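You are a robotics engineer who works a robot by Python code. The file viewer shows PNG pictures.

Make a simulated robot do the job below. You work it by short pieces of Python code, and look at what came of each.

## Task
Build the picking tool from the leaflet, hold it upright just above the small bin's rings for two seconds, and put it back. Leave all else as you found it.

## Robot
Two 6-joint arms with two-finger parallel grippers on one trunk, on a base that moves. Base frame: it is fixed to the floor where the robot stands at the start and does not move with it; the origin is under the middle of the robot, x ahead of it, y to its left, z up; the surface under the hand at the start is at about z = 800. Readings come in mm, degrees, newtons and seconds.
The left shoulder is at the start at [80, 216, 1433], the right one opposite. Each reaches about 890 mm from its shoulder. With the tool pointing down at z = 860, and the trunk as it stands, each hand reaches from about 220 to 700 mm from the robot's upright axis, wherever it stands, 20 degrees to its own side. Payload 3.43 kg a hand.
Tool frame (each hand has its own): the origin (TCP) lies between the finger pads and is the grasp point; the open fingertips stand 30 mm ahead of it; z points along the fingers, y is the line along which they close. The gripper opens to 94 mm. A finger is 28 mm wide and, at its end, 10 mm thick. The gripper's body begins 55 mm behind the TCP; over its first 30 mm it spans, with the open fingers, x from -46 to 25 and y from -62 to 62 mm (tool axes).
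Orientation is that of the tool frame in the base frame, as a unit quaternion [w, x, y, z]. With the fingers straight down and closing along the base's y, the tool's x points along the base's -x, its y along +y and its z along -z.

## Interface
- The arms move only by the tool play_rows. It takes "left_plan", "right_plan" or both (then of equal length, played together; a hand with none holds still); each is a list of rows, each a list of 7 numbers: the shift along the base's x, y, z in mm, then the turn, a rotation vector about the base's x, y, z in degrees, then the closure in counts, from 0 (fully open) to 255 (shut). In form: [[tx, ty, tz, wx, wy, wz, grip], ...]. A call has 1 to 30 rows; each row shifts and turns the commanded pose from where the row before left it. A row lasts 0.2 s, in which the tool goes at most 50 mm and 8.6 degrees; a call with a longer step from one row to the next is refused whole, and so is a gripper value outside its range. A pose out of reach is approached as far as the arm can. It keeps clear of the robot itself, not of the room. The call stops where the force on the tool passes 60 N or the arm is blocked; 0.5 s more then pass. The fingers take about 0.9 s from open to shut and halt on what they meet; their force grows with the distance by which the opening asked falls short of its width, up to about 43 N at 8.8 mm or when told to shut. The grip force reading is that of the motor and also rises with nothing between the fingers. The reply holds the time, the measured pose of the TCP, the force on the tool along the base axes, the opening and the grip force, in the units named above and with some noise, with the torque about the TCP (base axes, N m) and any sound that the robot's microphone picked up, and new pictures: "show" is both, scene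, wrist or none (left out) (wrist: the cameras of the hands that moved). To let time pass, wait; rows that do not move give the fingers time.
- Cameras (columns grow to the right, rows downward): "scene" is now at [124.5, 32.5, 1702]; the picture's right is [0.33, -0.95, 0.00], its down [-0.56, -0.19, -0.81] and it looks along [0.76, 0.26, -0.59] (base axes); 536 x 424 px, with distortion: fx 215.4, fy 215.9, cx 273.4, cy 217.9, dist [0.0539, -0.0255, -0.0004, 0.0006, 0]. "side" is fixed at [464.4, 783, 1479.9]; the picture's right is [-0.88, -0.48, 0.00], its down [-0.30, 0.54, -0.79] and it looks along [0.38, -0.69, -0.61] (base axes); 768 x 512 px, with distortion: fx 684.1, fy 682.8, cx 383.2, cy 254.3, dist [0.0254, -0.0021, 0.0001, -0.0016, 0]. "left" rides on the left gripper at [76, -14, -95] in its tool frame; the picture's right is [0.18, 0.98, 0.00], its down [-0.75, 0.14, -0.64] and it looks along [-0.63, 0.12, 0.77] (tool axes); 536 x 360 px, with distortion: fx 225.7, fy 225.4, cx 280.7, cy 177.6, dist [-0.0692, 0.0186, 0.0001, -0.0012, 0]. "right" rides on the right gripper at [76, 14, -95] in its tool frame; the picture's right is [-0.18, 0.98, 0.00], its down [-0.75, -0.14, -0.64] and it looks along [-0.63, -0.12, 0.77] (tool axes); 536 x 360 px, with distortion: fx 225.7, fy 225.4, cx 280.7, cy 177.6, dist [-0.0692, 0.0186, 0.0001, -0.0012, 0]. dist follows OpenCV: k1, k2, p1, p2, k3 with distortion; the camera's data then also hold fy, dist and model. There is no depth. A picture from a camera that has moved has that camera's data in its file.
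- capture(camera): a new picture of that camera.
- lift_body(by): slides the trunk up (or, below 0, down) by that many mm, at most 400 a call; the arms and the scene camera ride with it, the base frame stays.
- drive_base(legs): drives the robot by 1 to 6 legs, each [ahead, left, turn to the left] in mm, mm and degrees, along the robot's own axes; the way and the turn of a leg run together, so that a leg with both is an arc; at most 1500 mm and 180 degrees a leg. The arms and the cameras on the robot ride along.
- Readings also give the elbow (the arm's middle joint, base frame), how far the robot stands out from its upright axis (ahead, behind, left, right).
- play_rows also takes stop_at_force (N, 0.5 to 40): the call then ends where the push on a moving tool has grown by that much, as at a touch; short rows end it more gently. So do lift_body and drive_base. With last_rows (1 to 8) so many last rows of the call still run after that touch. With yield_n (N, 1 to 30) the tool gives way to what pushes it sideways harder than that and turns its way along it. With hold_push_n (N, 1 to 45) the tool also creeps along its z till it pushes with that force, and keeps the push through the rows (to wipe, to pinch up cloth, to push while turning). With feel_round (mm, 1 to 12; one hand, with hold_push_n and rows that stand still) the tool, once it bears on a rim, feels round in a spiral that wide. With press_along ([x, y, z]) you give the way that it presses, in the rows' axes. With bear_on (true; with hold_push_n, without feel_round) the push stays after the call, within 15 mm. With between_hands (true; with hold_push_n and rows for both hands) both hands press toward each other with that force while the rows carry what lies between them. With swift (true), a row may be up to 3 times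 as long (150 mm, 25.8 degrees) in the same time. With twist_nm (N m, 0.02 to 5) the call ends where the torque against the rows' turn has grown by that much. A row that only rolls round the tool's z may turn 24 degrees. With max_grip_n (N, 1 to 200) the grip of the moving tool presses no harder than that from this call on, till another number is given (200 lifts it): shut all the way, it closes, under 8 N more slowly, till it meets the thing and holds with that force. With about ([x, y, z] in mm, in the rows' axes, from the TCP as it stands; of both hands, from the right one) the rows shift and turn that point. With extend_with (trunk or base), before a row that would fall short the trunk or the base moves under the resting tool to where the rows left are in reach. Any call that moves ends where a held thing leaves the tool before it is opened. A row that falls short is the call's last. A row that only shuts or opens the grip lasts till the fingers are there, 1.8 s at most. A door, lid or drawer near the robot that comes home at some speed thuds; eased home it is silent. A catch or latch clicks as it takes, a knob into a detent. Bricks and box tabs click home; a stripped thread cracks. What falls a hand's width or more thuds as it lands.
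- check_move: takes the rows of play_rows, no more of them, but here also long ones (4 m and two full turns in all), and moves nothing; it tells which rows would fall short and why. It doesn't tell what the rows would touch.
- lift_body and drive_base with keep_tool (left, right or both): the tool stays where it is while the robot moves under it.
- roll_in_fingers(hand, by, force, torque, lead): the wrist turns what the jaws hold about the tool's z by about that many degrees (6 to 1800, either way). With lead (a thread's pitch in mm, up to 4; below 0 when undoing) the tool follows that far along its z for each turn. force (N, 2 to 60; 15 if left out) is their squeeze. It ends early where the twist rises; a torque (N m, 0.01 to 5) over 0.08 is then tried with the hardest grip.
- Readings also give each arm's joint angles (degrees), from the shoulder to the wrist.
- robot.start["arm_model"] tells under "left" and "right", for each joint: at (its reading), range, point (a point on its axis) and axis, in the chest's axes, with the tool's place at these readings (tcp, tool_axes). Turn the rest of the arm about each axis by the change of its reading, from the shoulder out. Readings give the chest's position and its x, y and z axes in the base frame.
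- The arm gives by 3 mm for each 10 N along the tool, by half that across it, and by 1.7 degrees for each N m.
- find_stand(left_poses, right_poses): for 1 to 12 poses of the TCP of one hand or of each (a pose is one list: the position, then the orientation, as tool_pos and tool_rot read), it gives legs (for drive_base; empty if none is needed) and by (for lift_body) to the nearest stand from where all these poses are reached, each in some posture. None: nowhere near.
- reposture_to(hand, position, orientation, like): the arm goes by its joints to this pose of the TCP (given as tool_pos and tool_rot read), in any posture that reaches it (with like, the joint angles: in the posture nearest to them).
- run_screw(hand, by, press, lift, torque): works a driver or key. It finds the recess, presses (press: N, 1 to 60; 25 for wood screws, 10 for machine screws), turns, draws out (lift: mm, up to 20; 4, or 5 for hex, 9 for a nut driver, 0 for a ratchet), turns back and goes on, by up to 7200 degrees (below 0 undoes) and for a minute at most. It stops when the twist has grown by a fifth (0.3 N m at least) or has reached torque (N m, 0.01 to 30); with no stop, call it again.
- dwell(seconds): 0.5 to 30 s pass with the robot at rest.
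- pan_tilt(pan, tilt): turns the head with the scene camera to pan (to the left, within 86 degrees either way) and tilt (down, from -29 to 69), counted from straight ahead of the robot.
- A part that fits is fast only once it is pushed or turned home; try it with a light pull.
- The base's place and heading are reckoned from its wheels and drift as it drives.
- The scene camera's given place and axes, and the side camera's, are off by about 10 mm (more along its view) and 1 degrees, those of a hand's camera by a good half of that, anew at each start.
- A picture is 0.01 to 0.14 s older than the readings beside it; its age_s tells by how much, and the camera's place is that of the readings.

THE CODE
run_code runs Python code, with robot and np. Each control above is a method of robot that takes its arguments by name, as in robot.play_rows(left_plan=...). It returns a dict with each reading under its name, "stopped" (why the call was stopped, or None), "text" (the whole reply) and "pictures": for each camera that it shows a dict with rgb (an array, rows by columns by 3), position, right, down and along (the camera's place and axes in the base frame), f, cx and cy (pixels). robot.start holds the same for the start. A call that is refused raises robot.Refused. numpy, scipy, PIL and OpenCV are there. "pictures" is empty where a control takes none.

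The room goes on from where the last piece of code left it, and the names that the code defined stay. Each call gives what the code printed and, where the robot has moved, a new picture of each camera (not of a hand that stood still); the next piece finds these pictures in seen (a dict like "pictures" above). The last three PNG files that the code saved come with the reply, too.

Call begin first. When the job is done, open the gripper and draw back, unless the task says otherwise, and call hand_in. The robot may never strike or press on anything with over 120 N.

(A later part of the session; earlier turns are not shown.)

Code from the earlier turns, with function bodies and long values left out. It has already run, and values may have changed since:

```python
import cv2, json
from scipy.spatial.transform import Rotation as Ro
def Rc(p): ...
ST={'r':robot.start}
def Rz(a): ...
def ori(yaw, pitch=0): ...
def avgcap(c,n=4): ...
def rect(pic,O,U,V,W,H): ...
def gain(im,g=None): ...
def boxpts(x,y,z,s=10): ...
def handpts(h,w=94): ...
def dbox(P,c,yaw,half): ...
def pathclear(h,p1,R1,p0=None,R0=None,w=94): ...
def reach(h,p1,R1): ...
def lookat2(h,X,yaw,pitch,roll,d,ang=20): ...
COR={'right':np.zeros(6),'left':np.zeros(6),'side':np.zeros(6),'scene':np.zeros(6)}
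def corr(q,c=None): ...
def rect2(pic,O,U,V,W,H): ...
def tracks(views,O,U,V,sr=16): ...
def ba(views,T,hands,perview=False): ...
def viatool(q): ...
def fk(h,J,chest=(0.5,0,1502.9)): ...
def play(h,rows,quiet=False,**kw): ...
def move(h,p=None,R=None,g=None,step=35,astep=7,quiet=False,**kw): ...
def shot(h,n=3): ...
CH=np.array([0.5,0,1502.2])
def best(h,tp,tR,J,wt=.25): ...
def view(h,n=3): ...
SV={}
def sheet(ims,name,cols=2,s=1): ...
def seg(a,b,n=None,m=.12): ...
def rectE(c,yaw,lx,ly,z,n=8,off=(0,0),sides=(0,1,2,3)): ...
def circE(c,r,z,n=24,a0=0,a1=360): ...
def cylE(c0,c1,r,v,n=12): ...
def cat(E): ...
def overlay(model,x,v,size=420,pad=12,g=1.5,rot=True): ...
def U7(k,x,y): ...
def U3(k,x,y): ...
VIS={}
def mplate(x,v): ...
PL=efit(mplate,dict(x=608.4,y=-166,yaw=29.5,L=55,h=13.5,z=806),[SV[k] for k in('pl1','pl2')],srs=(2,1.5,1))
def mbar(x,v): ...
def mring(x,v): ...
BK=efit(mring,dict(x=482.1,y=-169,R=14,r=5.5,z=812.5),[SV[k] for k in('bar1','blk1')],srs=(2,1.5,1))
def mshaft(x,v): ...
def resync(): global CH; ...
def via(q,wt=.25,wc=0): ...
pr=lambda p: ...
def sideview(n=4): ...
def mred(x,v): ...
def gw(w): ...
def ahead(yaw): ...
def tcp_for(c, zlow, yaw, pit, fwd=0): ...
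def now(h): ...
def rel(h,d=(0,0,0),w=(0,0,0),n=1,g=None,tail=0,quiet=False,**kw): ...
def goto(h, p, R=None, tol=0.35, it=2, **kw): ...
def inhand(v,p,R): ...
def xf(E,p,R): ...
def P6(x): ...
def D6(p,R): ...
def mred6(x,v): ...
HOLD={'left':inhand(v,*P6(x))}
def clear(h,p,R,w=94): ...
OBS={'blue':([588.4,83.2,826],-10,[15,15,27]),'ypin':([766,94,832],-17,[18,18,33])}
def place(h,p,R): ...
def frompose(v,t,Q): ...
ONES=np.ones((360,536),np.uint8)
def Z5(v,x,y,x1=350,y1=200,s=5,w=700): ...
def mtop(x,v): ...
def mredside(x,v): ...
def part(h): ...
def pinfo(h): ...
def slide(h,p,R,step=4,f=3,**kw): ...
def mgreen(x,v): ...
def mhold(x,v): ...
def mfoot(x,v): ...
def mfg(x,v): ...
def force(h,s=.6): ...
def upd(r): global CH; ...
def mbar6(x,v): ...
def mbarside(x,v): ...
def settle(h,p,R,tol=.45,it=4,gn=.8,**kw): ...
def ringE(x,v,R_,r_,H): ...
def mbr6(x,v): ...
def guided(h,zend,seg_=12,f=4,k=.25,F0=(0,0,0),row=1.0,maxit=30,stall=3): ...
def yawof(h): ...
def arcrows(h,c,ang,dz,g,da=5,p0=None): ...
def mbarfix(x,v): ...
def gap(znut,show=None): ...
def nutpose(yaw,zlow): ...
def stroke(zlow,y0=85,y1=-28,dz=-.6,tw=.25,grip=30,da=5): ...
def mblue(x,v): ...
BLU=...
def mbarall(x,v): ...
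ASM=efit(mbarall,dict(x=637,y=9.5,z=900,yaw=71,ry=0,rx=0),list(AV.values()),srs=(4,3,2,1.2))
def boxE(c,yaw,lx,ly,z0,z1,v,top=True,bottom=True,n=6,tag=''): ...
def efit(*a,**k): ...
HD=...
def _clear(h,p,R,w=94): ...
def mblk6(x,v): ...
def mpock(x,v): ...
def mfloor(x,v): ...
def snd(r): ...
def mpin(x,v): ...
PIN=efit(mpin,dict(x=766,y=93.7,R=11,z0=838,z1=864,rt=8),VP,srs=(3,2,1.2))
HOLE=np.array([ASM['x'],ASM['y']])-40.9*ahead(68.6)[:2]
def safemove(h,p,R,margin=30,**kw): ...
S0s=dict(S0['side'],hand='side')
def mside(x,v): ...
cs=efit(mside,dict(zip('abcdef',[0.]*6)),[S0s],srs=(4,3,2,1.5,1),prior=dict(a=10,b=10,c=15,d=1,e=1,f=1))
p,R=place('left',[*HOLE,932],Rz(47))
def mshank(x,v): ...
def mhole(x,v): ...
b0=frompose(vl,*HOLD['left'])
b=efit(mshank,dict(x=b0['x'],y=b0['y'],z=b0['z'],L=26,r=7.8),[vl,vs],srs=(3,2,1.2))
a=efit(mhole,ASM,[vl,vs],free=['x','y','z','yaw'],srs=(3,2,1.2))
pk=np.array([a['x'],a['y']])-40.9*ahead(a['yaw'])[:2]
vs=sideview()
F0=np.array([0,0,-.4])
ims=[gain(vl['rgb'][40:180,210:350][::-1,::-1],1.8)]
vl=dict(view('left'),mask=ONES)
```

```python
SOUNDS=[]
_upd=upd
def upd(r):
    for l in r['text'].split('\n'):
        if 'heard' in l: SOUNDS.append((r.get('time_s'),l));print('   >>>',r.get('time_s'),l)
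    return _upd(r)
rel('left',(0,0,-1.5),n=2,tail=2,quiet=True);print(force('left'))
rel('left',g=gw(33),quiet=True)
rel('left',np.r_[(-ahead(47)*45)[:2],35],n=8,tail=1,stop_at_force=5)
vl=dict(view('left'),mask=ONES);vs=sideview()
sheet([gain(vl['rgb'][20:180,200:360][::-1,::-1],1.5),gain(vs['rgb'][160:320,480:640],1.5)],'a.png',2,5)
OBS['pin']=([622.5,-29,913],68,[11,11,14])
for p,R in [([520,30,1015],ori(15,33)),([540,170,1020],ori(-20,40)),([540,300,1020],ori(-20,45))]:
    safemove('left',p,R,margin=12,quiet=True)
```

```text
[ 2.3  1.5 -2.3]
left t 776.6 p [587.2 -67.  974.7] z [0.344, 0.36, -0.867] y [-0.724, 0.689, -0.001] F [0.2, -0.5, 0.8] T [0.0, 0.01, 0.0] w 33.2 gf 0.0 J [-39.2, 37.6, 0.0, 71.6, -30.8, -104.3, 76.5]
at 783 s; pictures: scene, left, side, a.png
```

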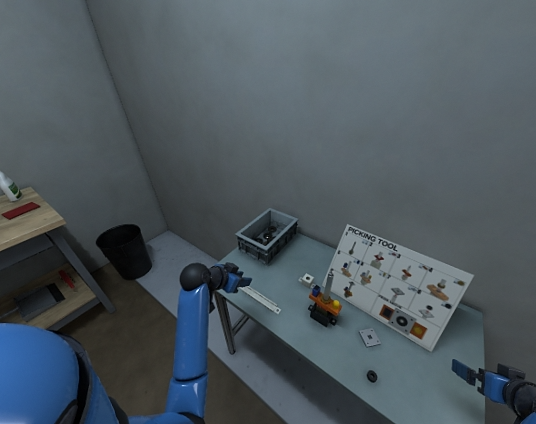

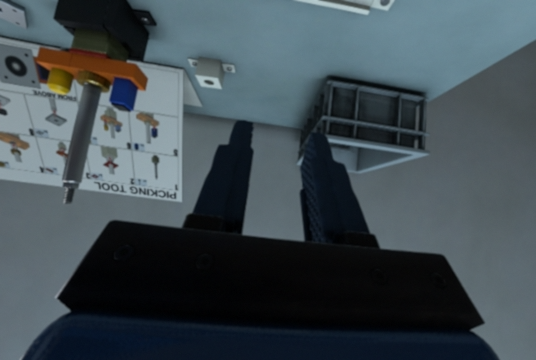

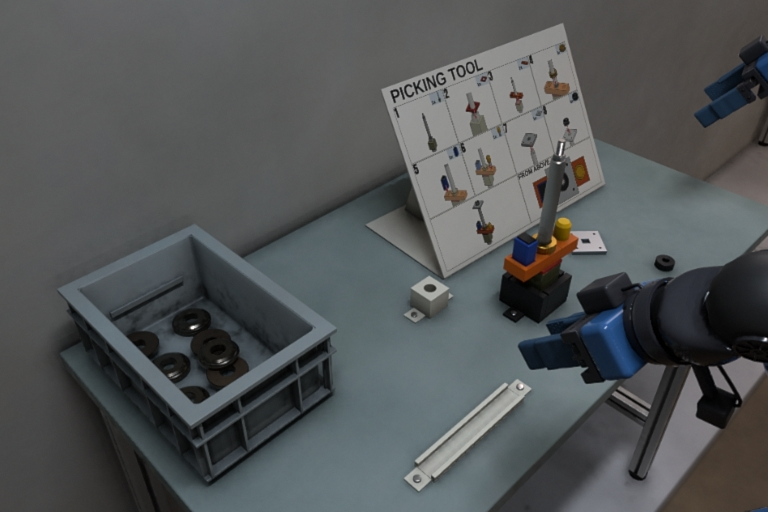

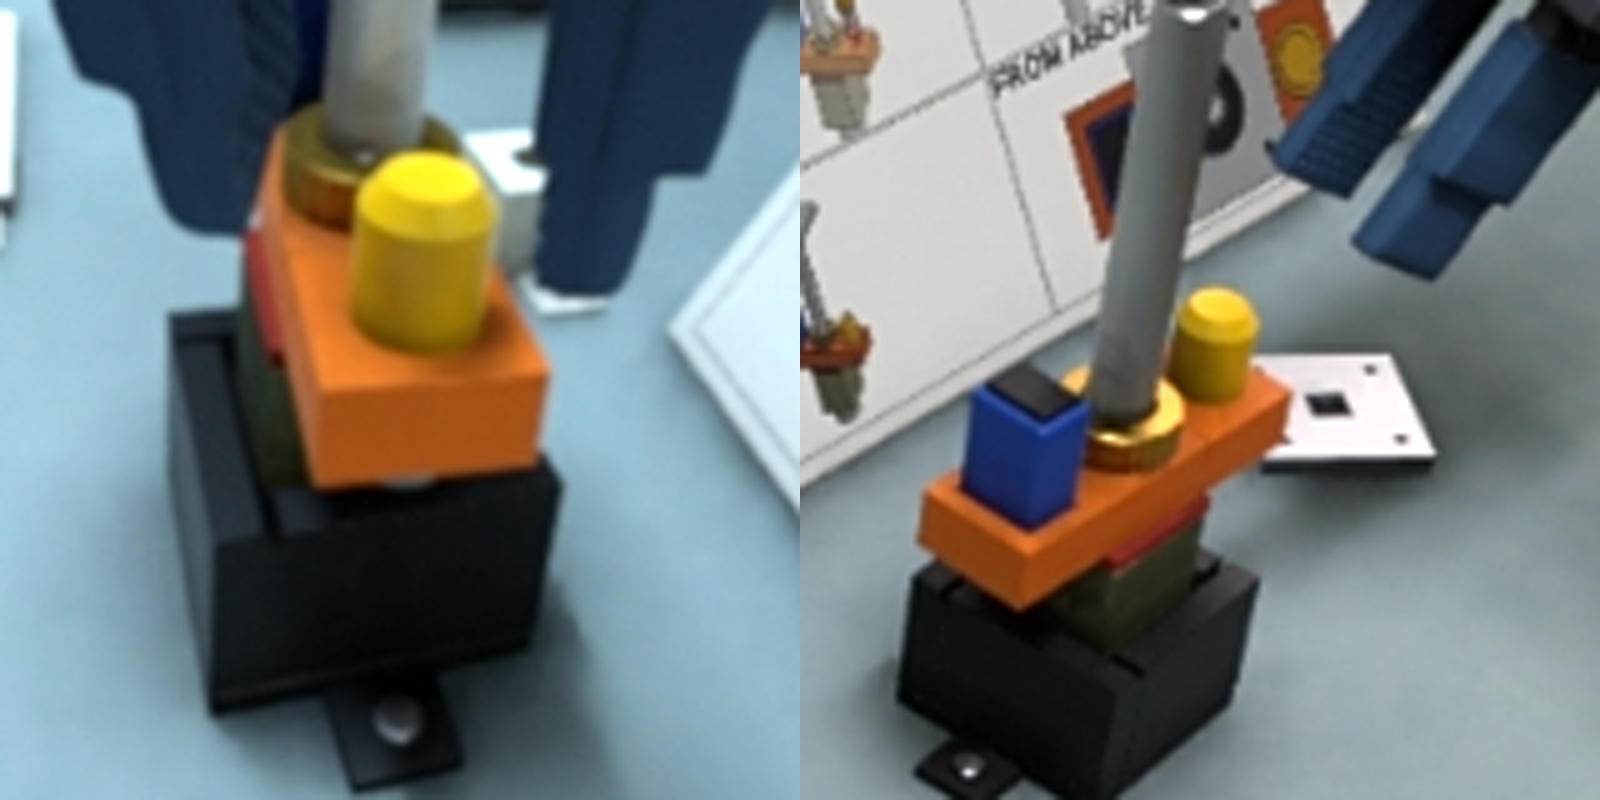

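```python
r=upd(robot.lift_body(by=70,keep_tool='both'));resync();upd(r);print(r['trunk travel left (down, up)'],r['chest position'],CH)
safemove('right',[560,-170,980],ori(60,35),quiet=True,g=gw(40))
AV2={}
p,R=lookat2('right',[630,-10,905],66,35,0,215,24)
if safemove('right',p,R,margin=12,quiet=True): AV2['r']=view('right')
AV2['s']=sideview();AV2['l']=view('left')
ASM2=efit(mbarall,ASM,list(AV2.values()),srs=(3,2,1.2))
p_,Q_=P6(ASM2);HOLE=(p_+Q_.apply([-40.9,0,0]))[:2];print(HOLE)
R=ori(68,35);p=tcp_for(HOLE,904.5,68,35,4);print(clear('right',p,R,40))
move('right',p-ahead(68)*12+[0,0,25],R,step=10,quiet=True)
move('right',p,R,step=3,stop_at_force=4);settle('right',p,R,tol=.6,it=3,stop_at_force=4)
vr=view('right')
sheet([overlay(mbarall,ASM2,v,400) for v in AV2.values()]+[cv2.resize(gain(vr['rgb'][60:190,205:335][::-1,::-1],2),(400,400))],'a.png',4)
```

```text
[-750.0, 90.0] [1.0, -1.0, 1415.3] [   0.5    0.  1416.2]
{'x': 636.71, 'y': 9.83, 'z': 900.54, 'yaw': 69.03, 'ry': -0.4, 'rx': 0.17} mad 0.3 n 306
[622.1 -28.4]
{'leaf': (127, 'fing'), 'table': (104, 'fing'), 'shaft': (19, 'fing'), 'holder': (52, 'fing'), 'bin': (342, 'fing'), 'other': (270, 'body'), 'bar': (5, 'fing'), 'blue': (52, 'fing'), 'ystand': (161, 'fing'), 'pin': (8, 'fing')}
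right t 793.7 p [618.2 -36.6 936.7] z [0.214, 0.535, -0.817] y [-0.928, 0.374, 0.002] F [0.5, 0.4, 0.1] T [0.0, 0.02, 0.02] w 40.0 gf 0.0 J [-7.9, 23.6, 0.0, 74.0, 30.5, -80.1, -60.8]  
settle 2 err [-0.9 -0.3 -1. ] [0.14, 0.11, 0.16]
at 797 s; pictures: scene, right, side, a.png
```

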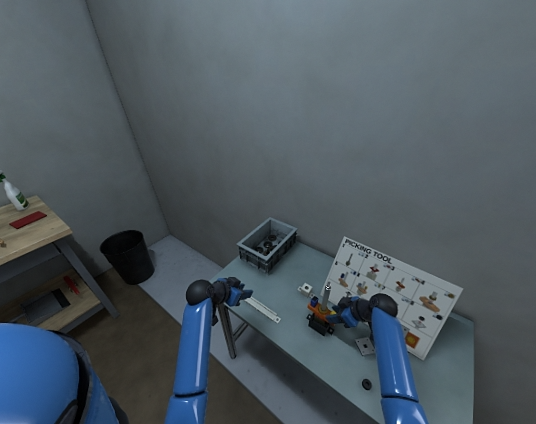

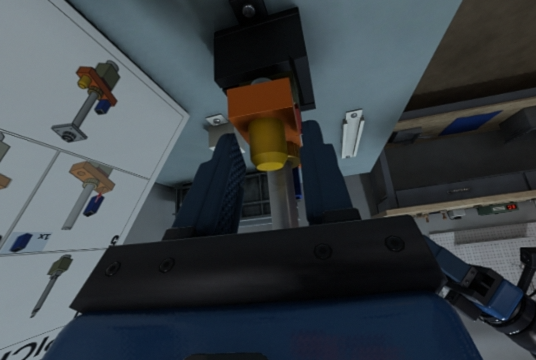

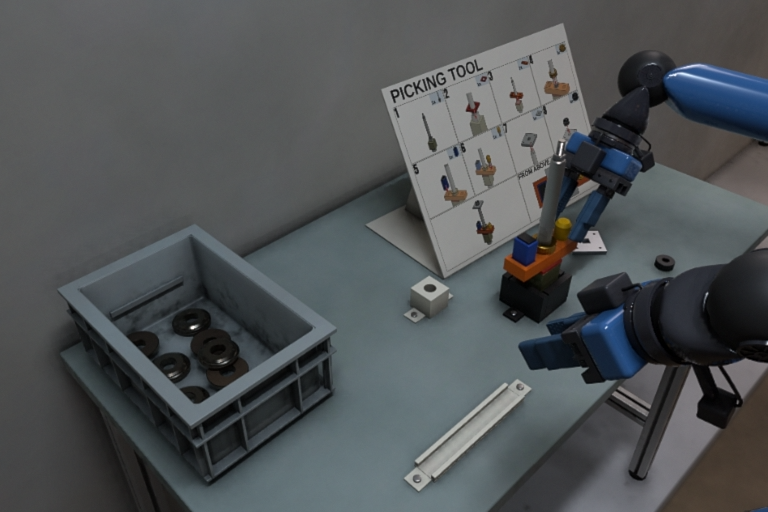

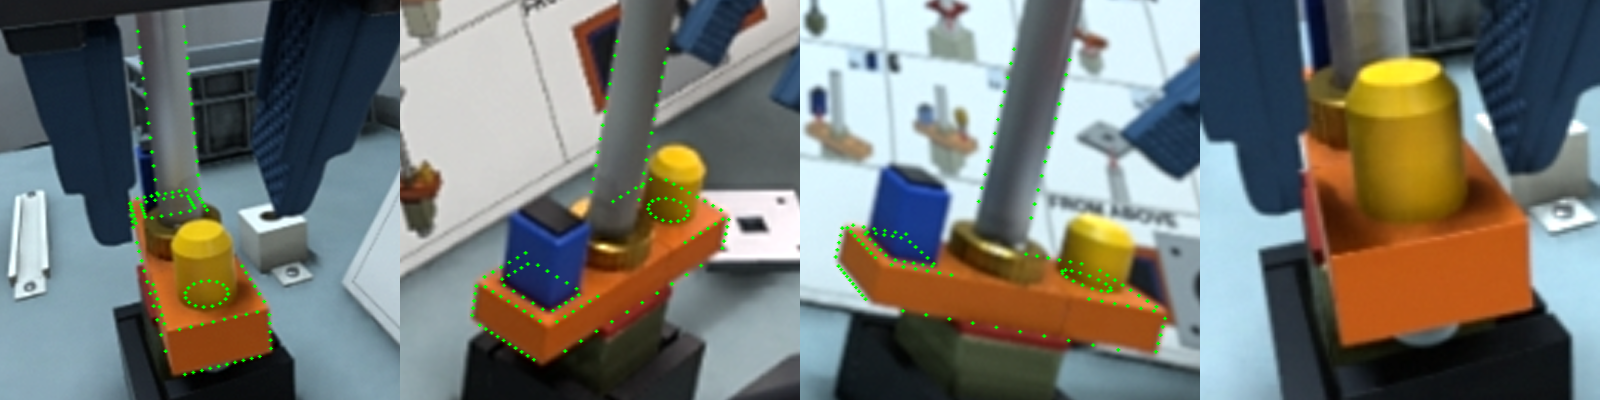

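```python
F0=force('right');print(F0)
rel('right',g=gw(28),quiet=True)
rel('right',g=255,max_grip_n=15);print(force('right')-F0)
ims=[gain(avgcap('right')['rgb'][60:190,205:335][::-1,::-1],2)];z0=now('right')[0][2];up=0
for i in range(7):
    r=rel('right',(0,0,.8),n=2,tail=2,quiet=True);up+=.8;F=force('right',.5)-F0
    print('up',round(now('right')[0][2]-z0,1),F,ST['r']['right_ft_torque'])
    if F[2]<-4.5: break
ims.append(gain(avgcap('right')['rgb'][60:190,205:335][::-1,::-1],2))
sheet(ims,'a.png',2,5)
```

```text
[-0.2 -0.2  0.3]
right t 799.1 p [619.1 -36.9 935.4] z [0.21, 0.534, -0.819] y [-0.928, 0.372, 0.004] F [2.2, 0.3, -0.1] T [0.11, -0.04, 0.01] w 21.8 gf 11.9 J [-7.9, 23.7, 0.0, 73.9, 30.4, -79.9, -60.8]  
[ 2.3 -0.5  0.2]
up 0.4 [ 1.6  0.2 -0.4] [-0.04, -0.07, -0.04]
up 0.7 [ 2.1  0.8 -3. ] [-0.06, -0.05, 0.01]
up 0.7 [ 1.   2.  -3.5] [0.02, 0.0, 0.03]
up 0.9 [ 0.8  1.5 -5.6] [-0.07, -0.02, 0.04]
at 805 s; pictures: scene, right, side, a.png
```

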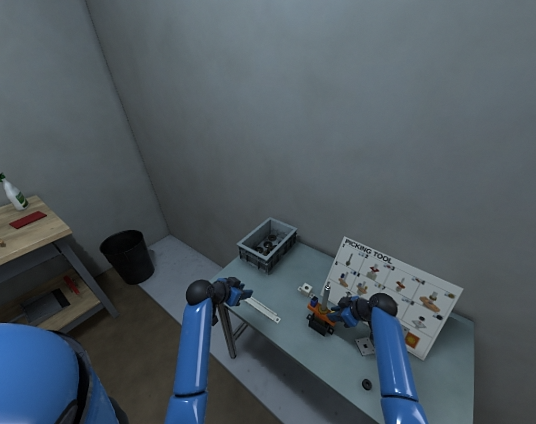

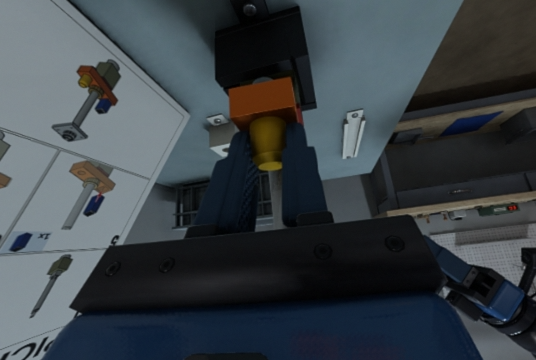

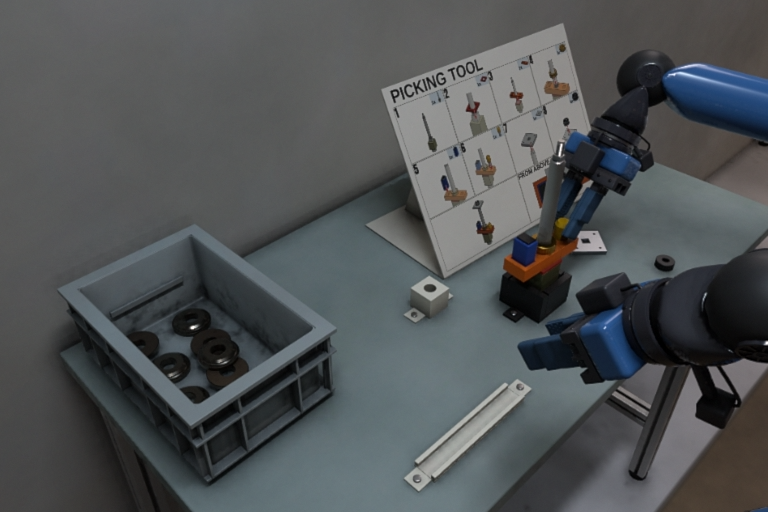

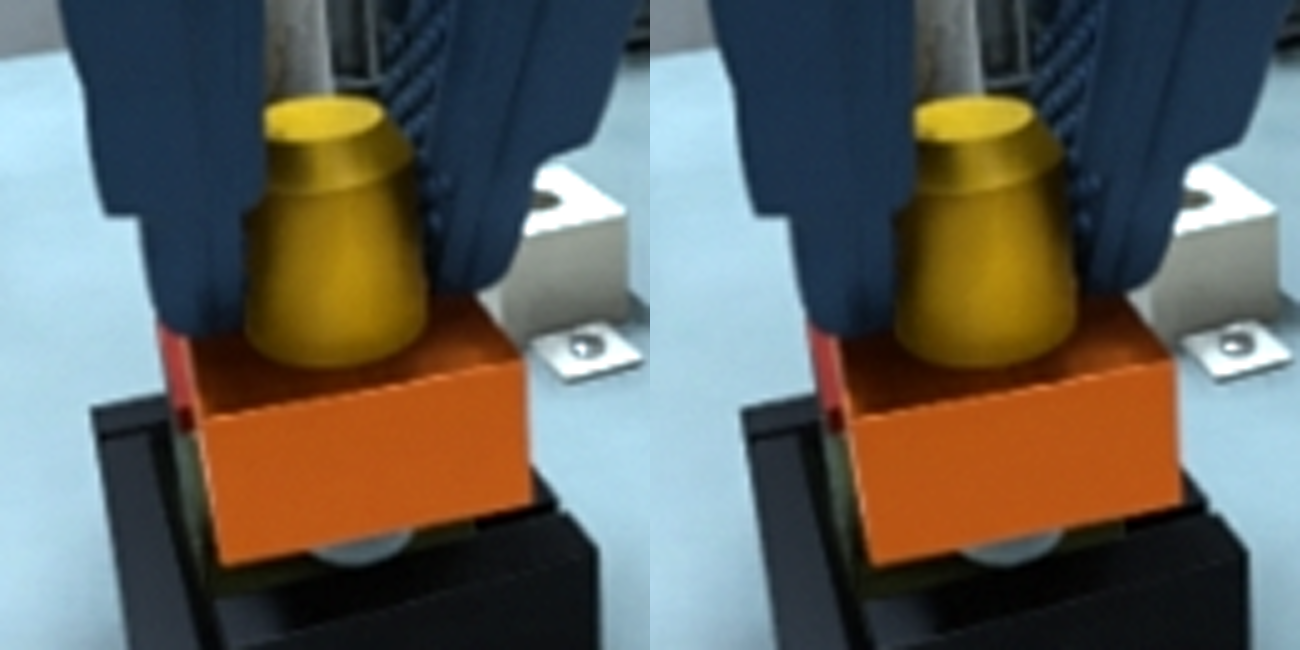

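```python
rel('right',(0,0,-2.6),n=3,tail=2,quiet=True);print(force('right'))
rel('right',g=gw(36),quiet=True)
rel('right',np.r_[(-ahead(68)*50)[:2],25],n=8,tail=1,quiet=True)
safemove('right',[590,-150,930],ori(45,20),quiet=True,margin=20)
R=ori(PL['yaw'],0);p=np.array([PL['x'],PL['y'],860]);print(pathclear('right',p-[0,0,29],R,w=76))
safemove('right',p,R,g=gw(76),margin=20);settle('right',p,R,tol=.7,it=2)
SV['pl3']=view('right')
PL=efit(mplate,PL,[SV[k] for k in('pl1','pl2','pl3')],srs=(2,1.5,1))
sheet([overlay(mplate,PL,SV[k]) for k in('pl1','pl2','pl3')],'a.png',3)
```

```text
[ 0.7 -0.2  0.4]
{'leaf': (36, 'fing'), 'table': (1, 'fing'), 'shaft': (89, 'body'), 'holder': (71, 'body'), 'bin': (413, 'body'), 'other': (348, 'body'), 'bar': (41, 'body'), 'blue': (125, 'body'), 'ystand': (220, 'body'), 'pin': (46, 'body')}
right t 813.2 p [ 607.8 -166.6  859.4] z [-0.002, -0.001, -1.0] y [-0.497, 0.868, 0.001] F [-0.1, -0.8, -0.4] T [-0.03, 0.02, -0.01] w 75.8 gf 0.0 J [-5.3, 30.5, 0.0, 55.6, 0.0, -86.2, -24.5]  
settle 1 err [-0.6 -0.2 -0.2] [-0.01, 0.08, 0.05]
{'x': 608.1, 'y': -165.74, 'yaw': 29.83, 'L': 55.7, 'h': 12.74, 'z': 806.5} mad 0.24 n 131
at 814 s; pictures: scene, right, side, a.png
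```

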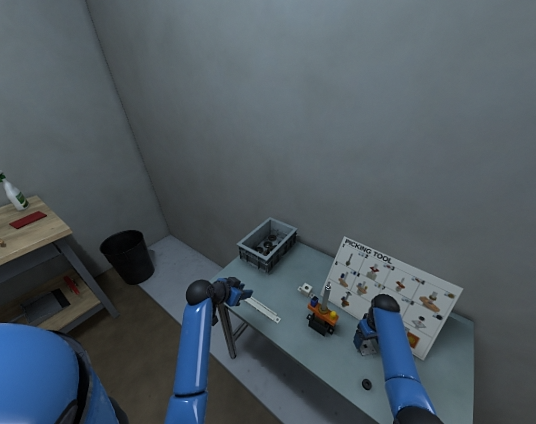

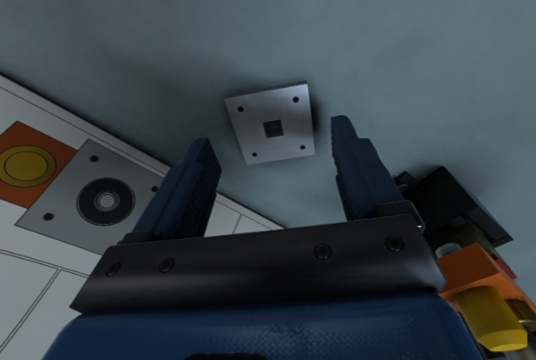

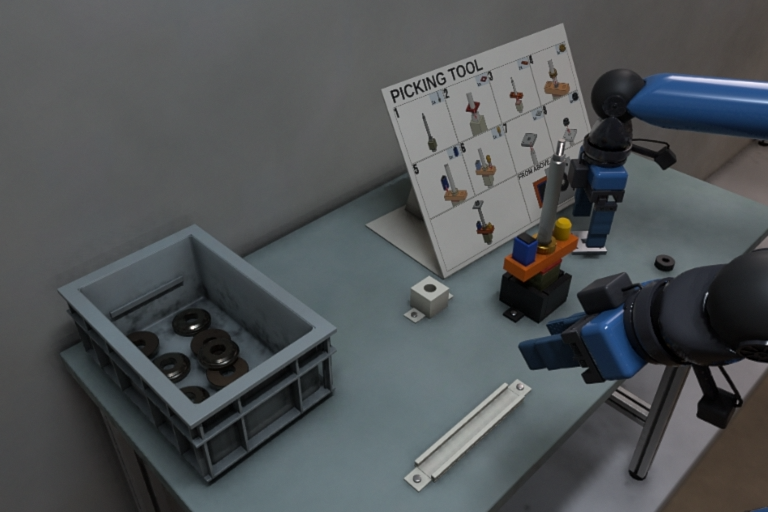

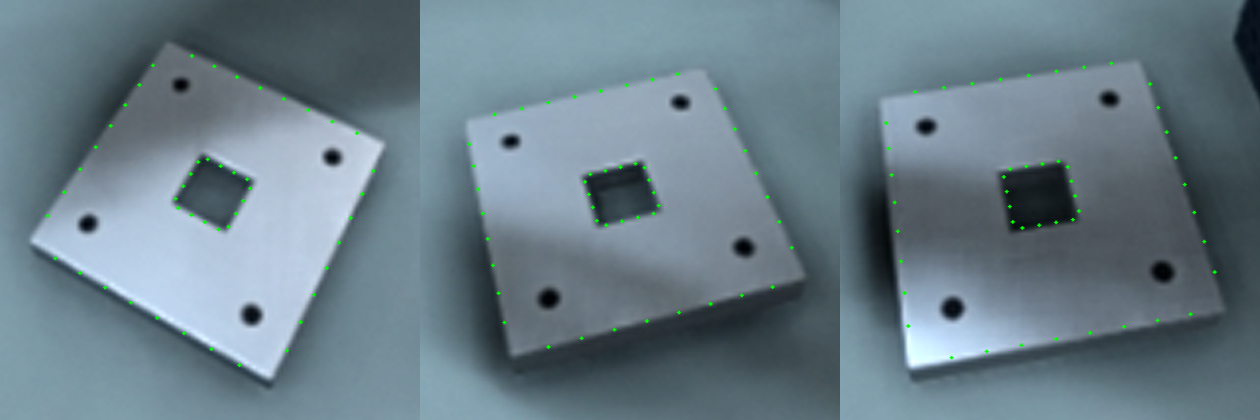

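```python
move('right',[PL['x'],PL['y'],836],R,step=5,stop_at_force=4);settle('right',np.array([PL['x'],PL['y'],836]),R,tol=.6,it=2,stop_at_force=4)
r=rel('right',(0,0,-10),n=16,stop_at_force=2.5);print(now('right')[0])
rel('right',(0,0,.5),g=gw(62),tail=2,quiet=True)
rel('right',g=255,max_grip_n=35);print(force('right'))
v5=dict(view('right'),mask=ONES)
rel('right',(0,0,40),n=6,tail=2);print(force('right'))
v6=dict(view('right'),mask=ONES)
def mpl6(x,v):
    E=rectE((0,0),0,55.8,55.8,0,10,sides=(0,2))+rectE((0,0),0,12.9,12.9,0,5)+[seg((a,s*27.9,0),(b,s*27.9,0),5) for s in(1,-1) for a,b in((-28,-15),(15,28))]
    for sx in(1,-1):
        for sy in(1,-1): E+=circE((sx*x.get('ho',19),sy*x.get('ho',19)),x.get('hr',2),0,8)
    return xf(E,*P6(x))
t,Q=inhand(v5,[PL['x'],PL['y'],806.2],Rz(PL['yaw']));print(t);t[1]=0
x0=dict(frompose(v6,t,Q),ho=19,hr=2);x=efit(mpl6,x0,[v6],srs=(3,2,1.2),prior=dict(rx=.5,ry=1));print(inhand(v6,*P6(x))[0])
sheet([overlay(mpl6,x0,v6,600),overlay(mpl6,x,v6,600)],'a.png',2)
```

```text
right t 816.1 p [ 609.6 -165.4  834.9] z [0.0, 0.0, -1.0] y [-0.499, 0.867, 0.0] F [-0.2, -0.1, 0.3] T [-0.04, -0.06, -0.01] w 75.8 gf 0.0 J [-5.4, 32.3, 0.0, 48.1, 0.0, -80.5, -24.5]  
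settle 1 err [-0.2 -0.2 -0. ] [0.0, 0.1, 0.05]
(cmd resync)
right t 819.9 p [ 607.8 -165.8  829.4] z [0.0, 0.0, -1.0] y [-0.499, 0.867, 0.0] F [-0.5, 0.4, 1.2] T [-0.01, -0.02, 0.03] w 75.8 gf 0.1 J [-5.5, 32.2, 0.0, 47.5, 0.0, -79.6, -24.4] STOP stopped in row 12 (right hand): the force on the tool changed by as much as was asked; the commanded pose now lies on the row's line, as far along as the tool got
[ 608.3 -165.1  829.8]
right t 822.8 p [ 608.1 -165.2  830.7] z [0.001, -0.002, -1.0] y [-0.499, 0.867, -0.002] F [0.2, 0.0, 0.7] T [-0.02, 0.01, 0.04] w 54.8 gf 31.0 J [-5.5, 32.1, 0.0, 47.8, -0.1, -79.9, -24.3]  
[-0.1 -0.3  0.6]
right t 825.5 p [ 607.3 -164.   870.2] z [-0.002, -0.001, -1.0] y [-0.499, 0.867, 0.001] F [0.1, 0.1, -0.4] T [-0.01, -0.01, -0.04] w 54.8 gf 32.1 J [-5.5, 29.9, 0.0, 58.8, 0.0, -88.7, -24.3]  
[-0.2 -0.1 -0.8]
[ 0.1 -0.5 24.4]
{'x': 607.41, 'y': -164.54, 'z': 846.78, 'yaw': 29.95, 'ry': -0.25, 'rx': 0.59, 'ho': 18.99, 'hr': 1.64} mad 0.16 n 97
[-0.3  0.1 23.4]
at 827 s; pictures: scene, right, side, a.png
```

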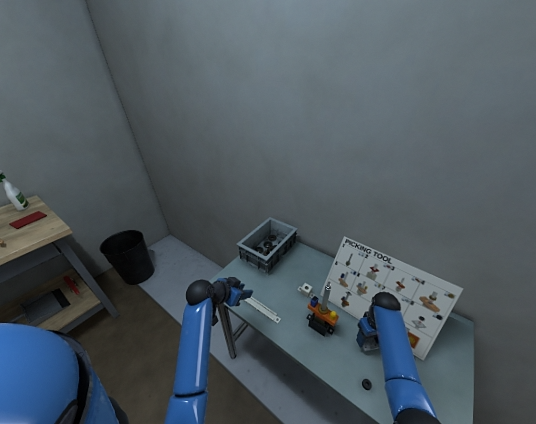

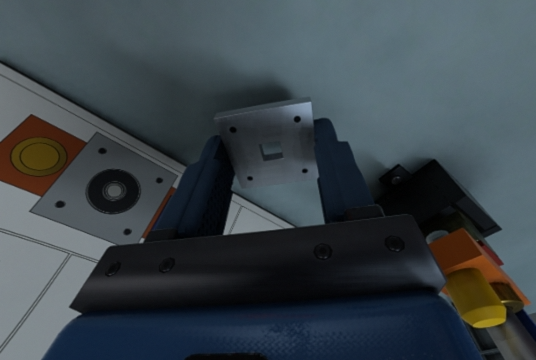

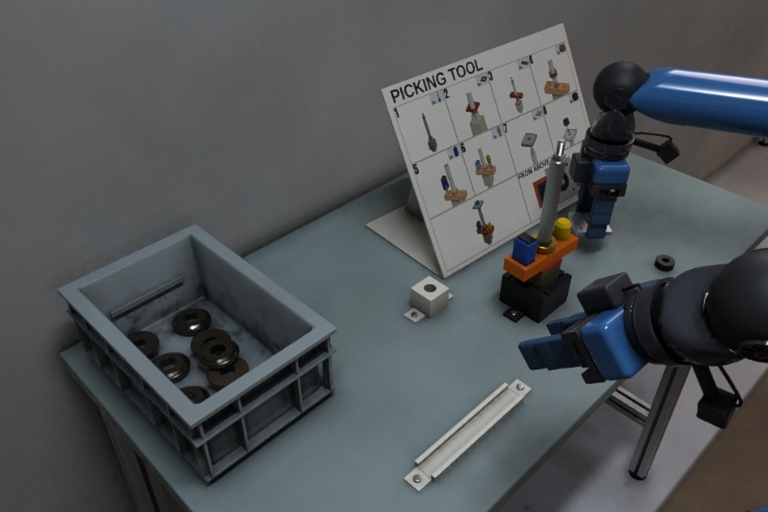

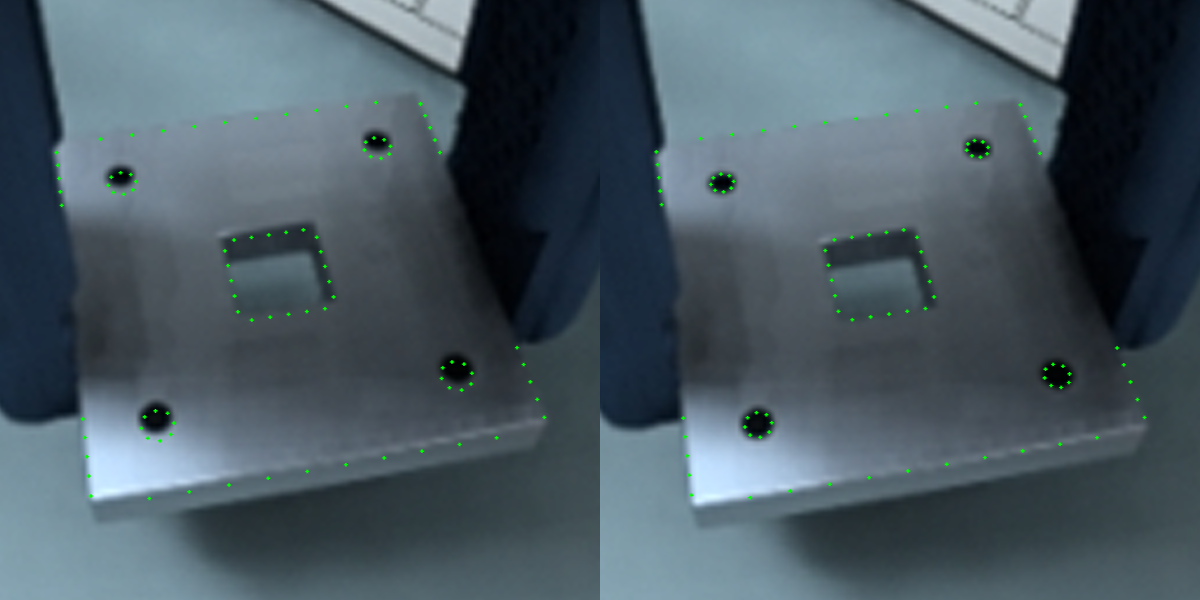

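```python
HOLD['right']=(np.array([-0.15,0.1,23.8]),Q)
move('right',*place('right',[605,-170,930],Rz(30)),step=25,quiet=True)
r=upd(robot.lift_body(by=75));resync();upd(r);print(r['trunk travel left (down, up)'],r['chest position'],CH)
YT=69.0
print(safemove('right',*place('right',[620,-130,1095],Rz(YT)),step=25,margin=25))
TV={}
for name,yaw,pit,d in[('a',-75,62,190),('b',-21,62,190)]:
    p,R=lookat2('left',[637,9,1050],yaw,pit,0,d,25)
    if safemove('left',p,R,margin=15,g=0,quiet=True): TV[name]=dict(view('left',5),mask=ONES)
TV['s']=sideview(6)
def mtip(x,v):
    c=lambda z:np.array([x['x']+x['tx']*(z-1045)/150,x['y']+x['ty']*(z-1045)/150,z])
    return cylE(c(975),c(1038),x['r'],v,18)+cylE(c(1052),c(1066),x['rt'],v,6)+boxE(c(1046),x['yaw'],x['s'],x['s'],x['za'],x['zb'],v,top=False,bottom=False,n=3)
TP=efit(mtip,dict(x=636.5,y=9,tx=0,ty=0,r=9.6,rt=4.6,yaw=YT,s=12,za=1043.5,zb=1048.5),list(TV.values()),free=['x','y','tx','ty','r','rt','s'],srs=(3,2,1.2))
sheet([overlay(mtip,TP,v,600) for v in TV.values()],'a.png',3)
sheet([gain(TV[k]['rgb'][95:165,245:315][::-1,::-1],1.4) for k in 'ab' if k in TV],'b.png',2,10)
```

```text
[-822.0, 18.0] [0.7, -0.2, 1490.0] [   0.5    0.  1489.2]
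right t 831.7 p [ 620.5 -130.2 1117.2] z [0.011, 0.002, -1.0] y [-0.934, 0.357, -0.009] F [0.3, -0.1, 0.2] T [-0.01, 0.01, 0.0] w 54.8 gf 31.4 J [-8.9, 35.9, 0.0, 79.8, 0.0, -115.1, -60.1]  
True
{'x': 636.3, 'y': 9.01, 'tx': -0.01, 'ty': 0.58, 'r': 9.6, 'rt': 4.08, 'yaw': 69.0, 's': 10.91, 'za': 1043.5, 'zb': 1048.5} mad 0.2 n 156
at 838 s; pictures: scene, right, left, side, a.png, b.png
```

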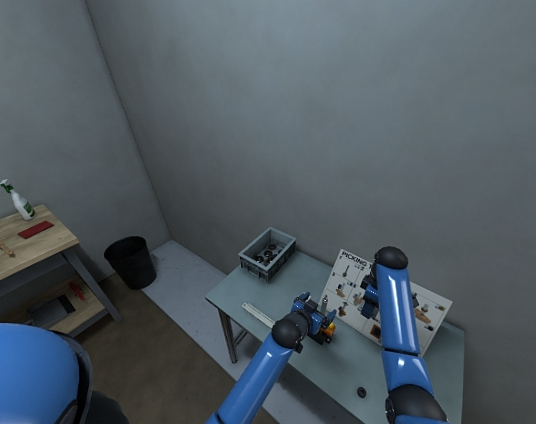

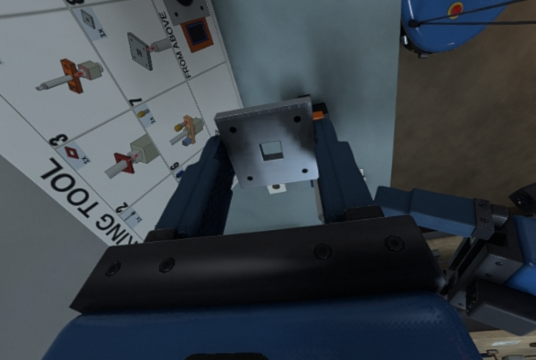

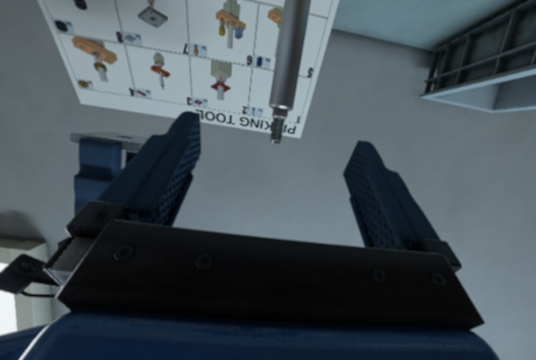

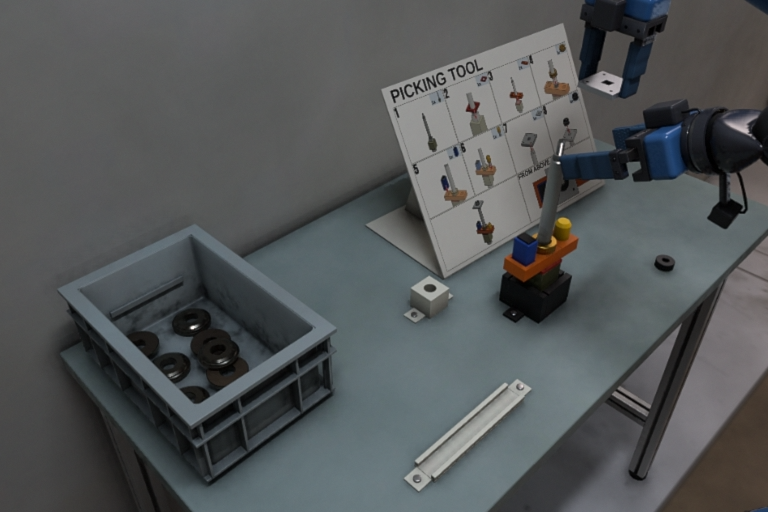

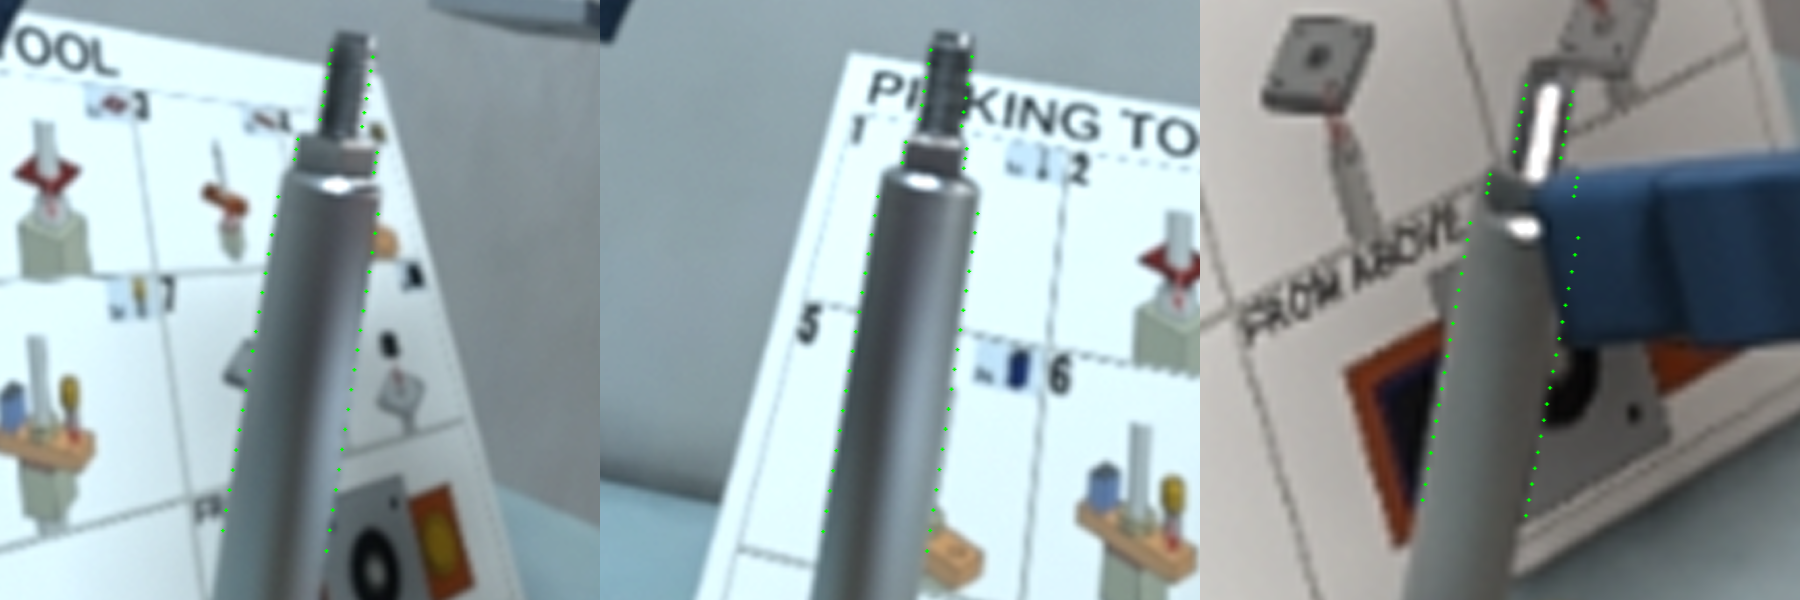

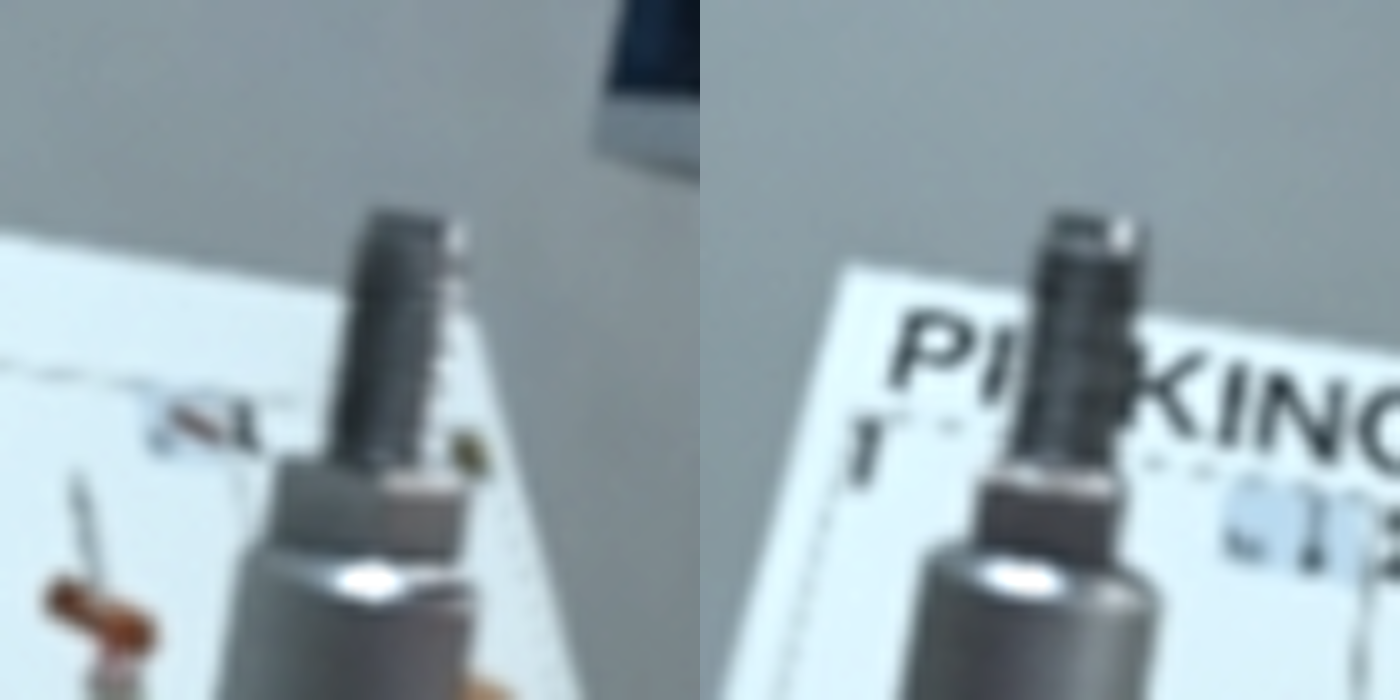

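```python
p,R=lookat2('left',[637,9,1052],-21,66,0,232,25);safemove('left',p,R,margin=15,quiet=True)
TIP=np.array([636.3,9.0])
p,R=place('right',[*TIP,1090],Rz(YT));print(pathclear('right',p,R,w=55),clear('right',p-[0,0,42],R,55))
safemove('right',p,R,step=15,margin=10)
p,R=place('right',[*TIP,1080],Rz(YT));move('right',p,R,step=3,stop_at_force=3);settle('right',p,R,tol=.5,it=3,stop_at_force=3)
vl=dict(view('left'),mask=ONES);vr=dict(view('right'),mask=ONES);vs=sideview(6)
def mplside(x,v):
    if v['hand']=='right': return mpl6(x,v)
    if v['hand']=='left': E=rectE((0,0),0,55.8,55.8,-6,12,sides=(1,))+[seg((s*27.9,27.9,0),(s*27.9,27.9,-6),3) for s in(1,-1)]+[seg((s*16,27.9,0),(s*28,27.9,0),4) for s in(1,-1)]
    else: E=rectE((0,0),0,55.8,55.8,0,10,sides=(0,))+rectE((0,0),0,55.8,55.8,-6,10,sides=(0,))+rectE((0,0),0,12.9,12.9,0,4)+[seg((15,s*27.9,0),(28,s*27.9,0),5) for s in(1,-1)]
    return xf(E,*P6(x))
x0=dict(frompose(vr,*HOLD['right']),ho=19,hr=1.65);print(x0)
x=efit(mplside,x0,[vr,vl,vs],free=['x','y','z','yaw'],srs=(2,1.5,1))
TP2=efit(mtip,TP,[vl,vs],free=['x','y'],srs=(2,1.2))
sheet([overlay(mplside,x,v,400) for v in(vr,vl,vs)]+[overlay(mtip,TP2,v,400) for v in(vr,vl,vs)],'a.png',3)
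```

```text
{'leaf': (183, 'fing'), 'table': (284, 'fing'), 'shaft': (20, 'fing'), 'holder': (231, 'fing'), 'bin': (353, 'fing'), 'other': (51, 'fing'), 'bar': (184, 'fing'), 'blue': (148, 'fing'), 'ystand': (268, 'fing'), 'pin': (158, 'fing')} {'leaf': (189, 'fing'), 'table': (242, 'fing'), 'shaft': (17, 'fing'), 'holder': (189, 'fing'), 'bin': (334, 'fing'), 'other': (46, 'fing'), 'bar': (142, 'fing'), 'blue': (107, 'fing'), 'ystand': (229, 'fing'), 'pin': (117, 'fing')}
right t 841.5 p [ 636.8   10.3 1115.1] z [0.002, -0.003, -1.0] y [-0.932, 0.361, -0.003] F [0.8, 0.4, -0.9] T [-0.04, 0.01, -0.02] w 54.8 gf 31.7 J [-22.1, 45.6, 0.0, 61.4, -0.1, -107.0, -46.8]  
right t 843.1 p [ 636.8    9.3 1104.7] z [0.002, -0.003, -1.0] y [-0.932, 0.361, -0.003] F [0.0, 0.0, -0.8] T [0.03, -0.03, 0.0] w 54.8 gf 31.2 J [-22.0, 45.5, 0.0, 59.8, -0.1, -105.3, -47.0]  
settle 2 err [-0.8  0.7  0.8] [-0.05, 0.0, -0.06]
{'x': np.float64(635.469392028746), 'y': np.float64(9.662013228194443), 'z': np.float64(1080.8036308949493), 'yaw': np.float64(68.94232201763597), 'ry': np.float64(0.04889353989099849), 'rx': np.float64(-0.013747682420066904), 'ho': 19, 'hr': 1.65}
{'x': 635.6, 'y': 9.89, 'z': 1080.81, 'yaw': 68.83, 'ry': np.float64(0.05), 'rx': np.float64(-0.01), 'ho': 19, 'hr': 1.65} mad 0.26 n 141
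{'x': 636.95, 'y': 8.41, 'tx': -0.01, 'ty': 0.58, 'r': 9.6, 'rt': 4.08, 'yaw': 69.0, 's': 10.91, 'za': 1043.5, 'zb': 1048.5} mad 0.28 n 99
at 847 s; pictures: scene, right, left, side, a.png
```

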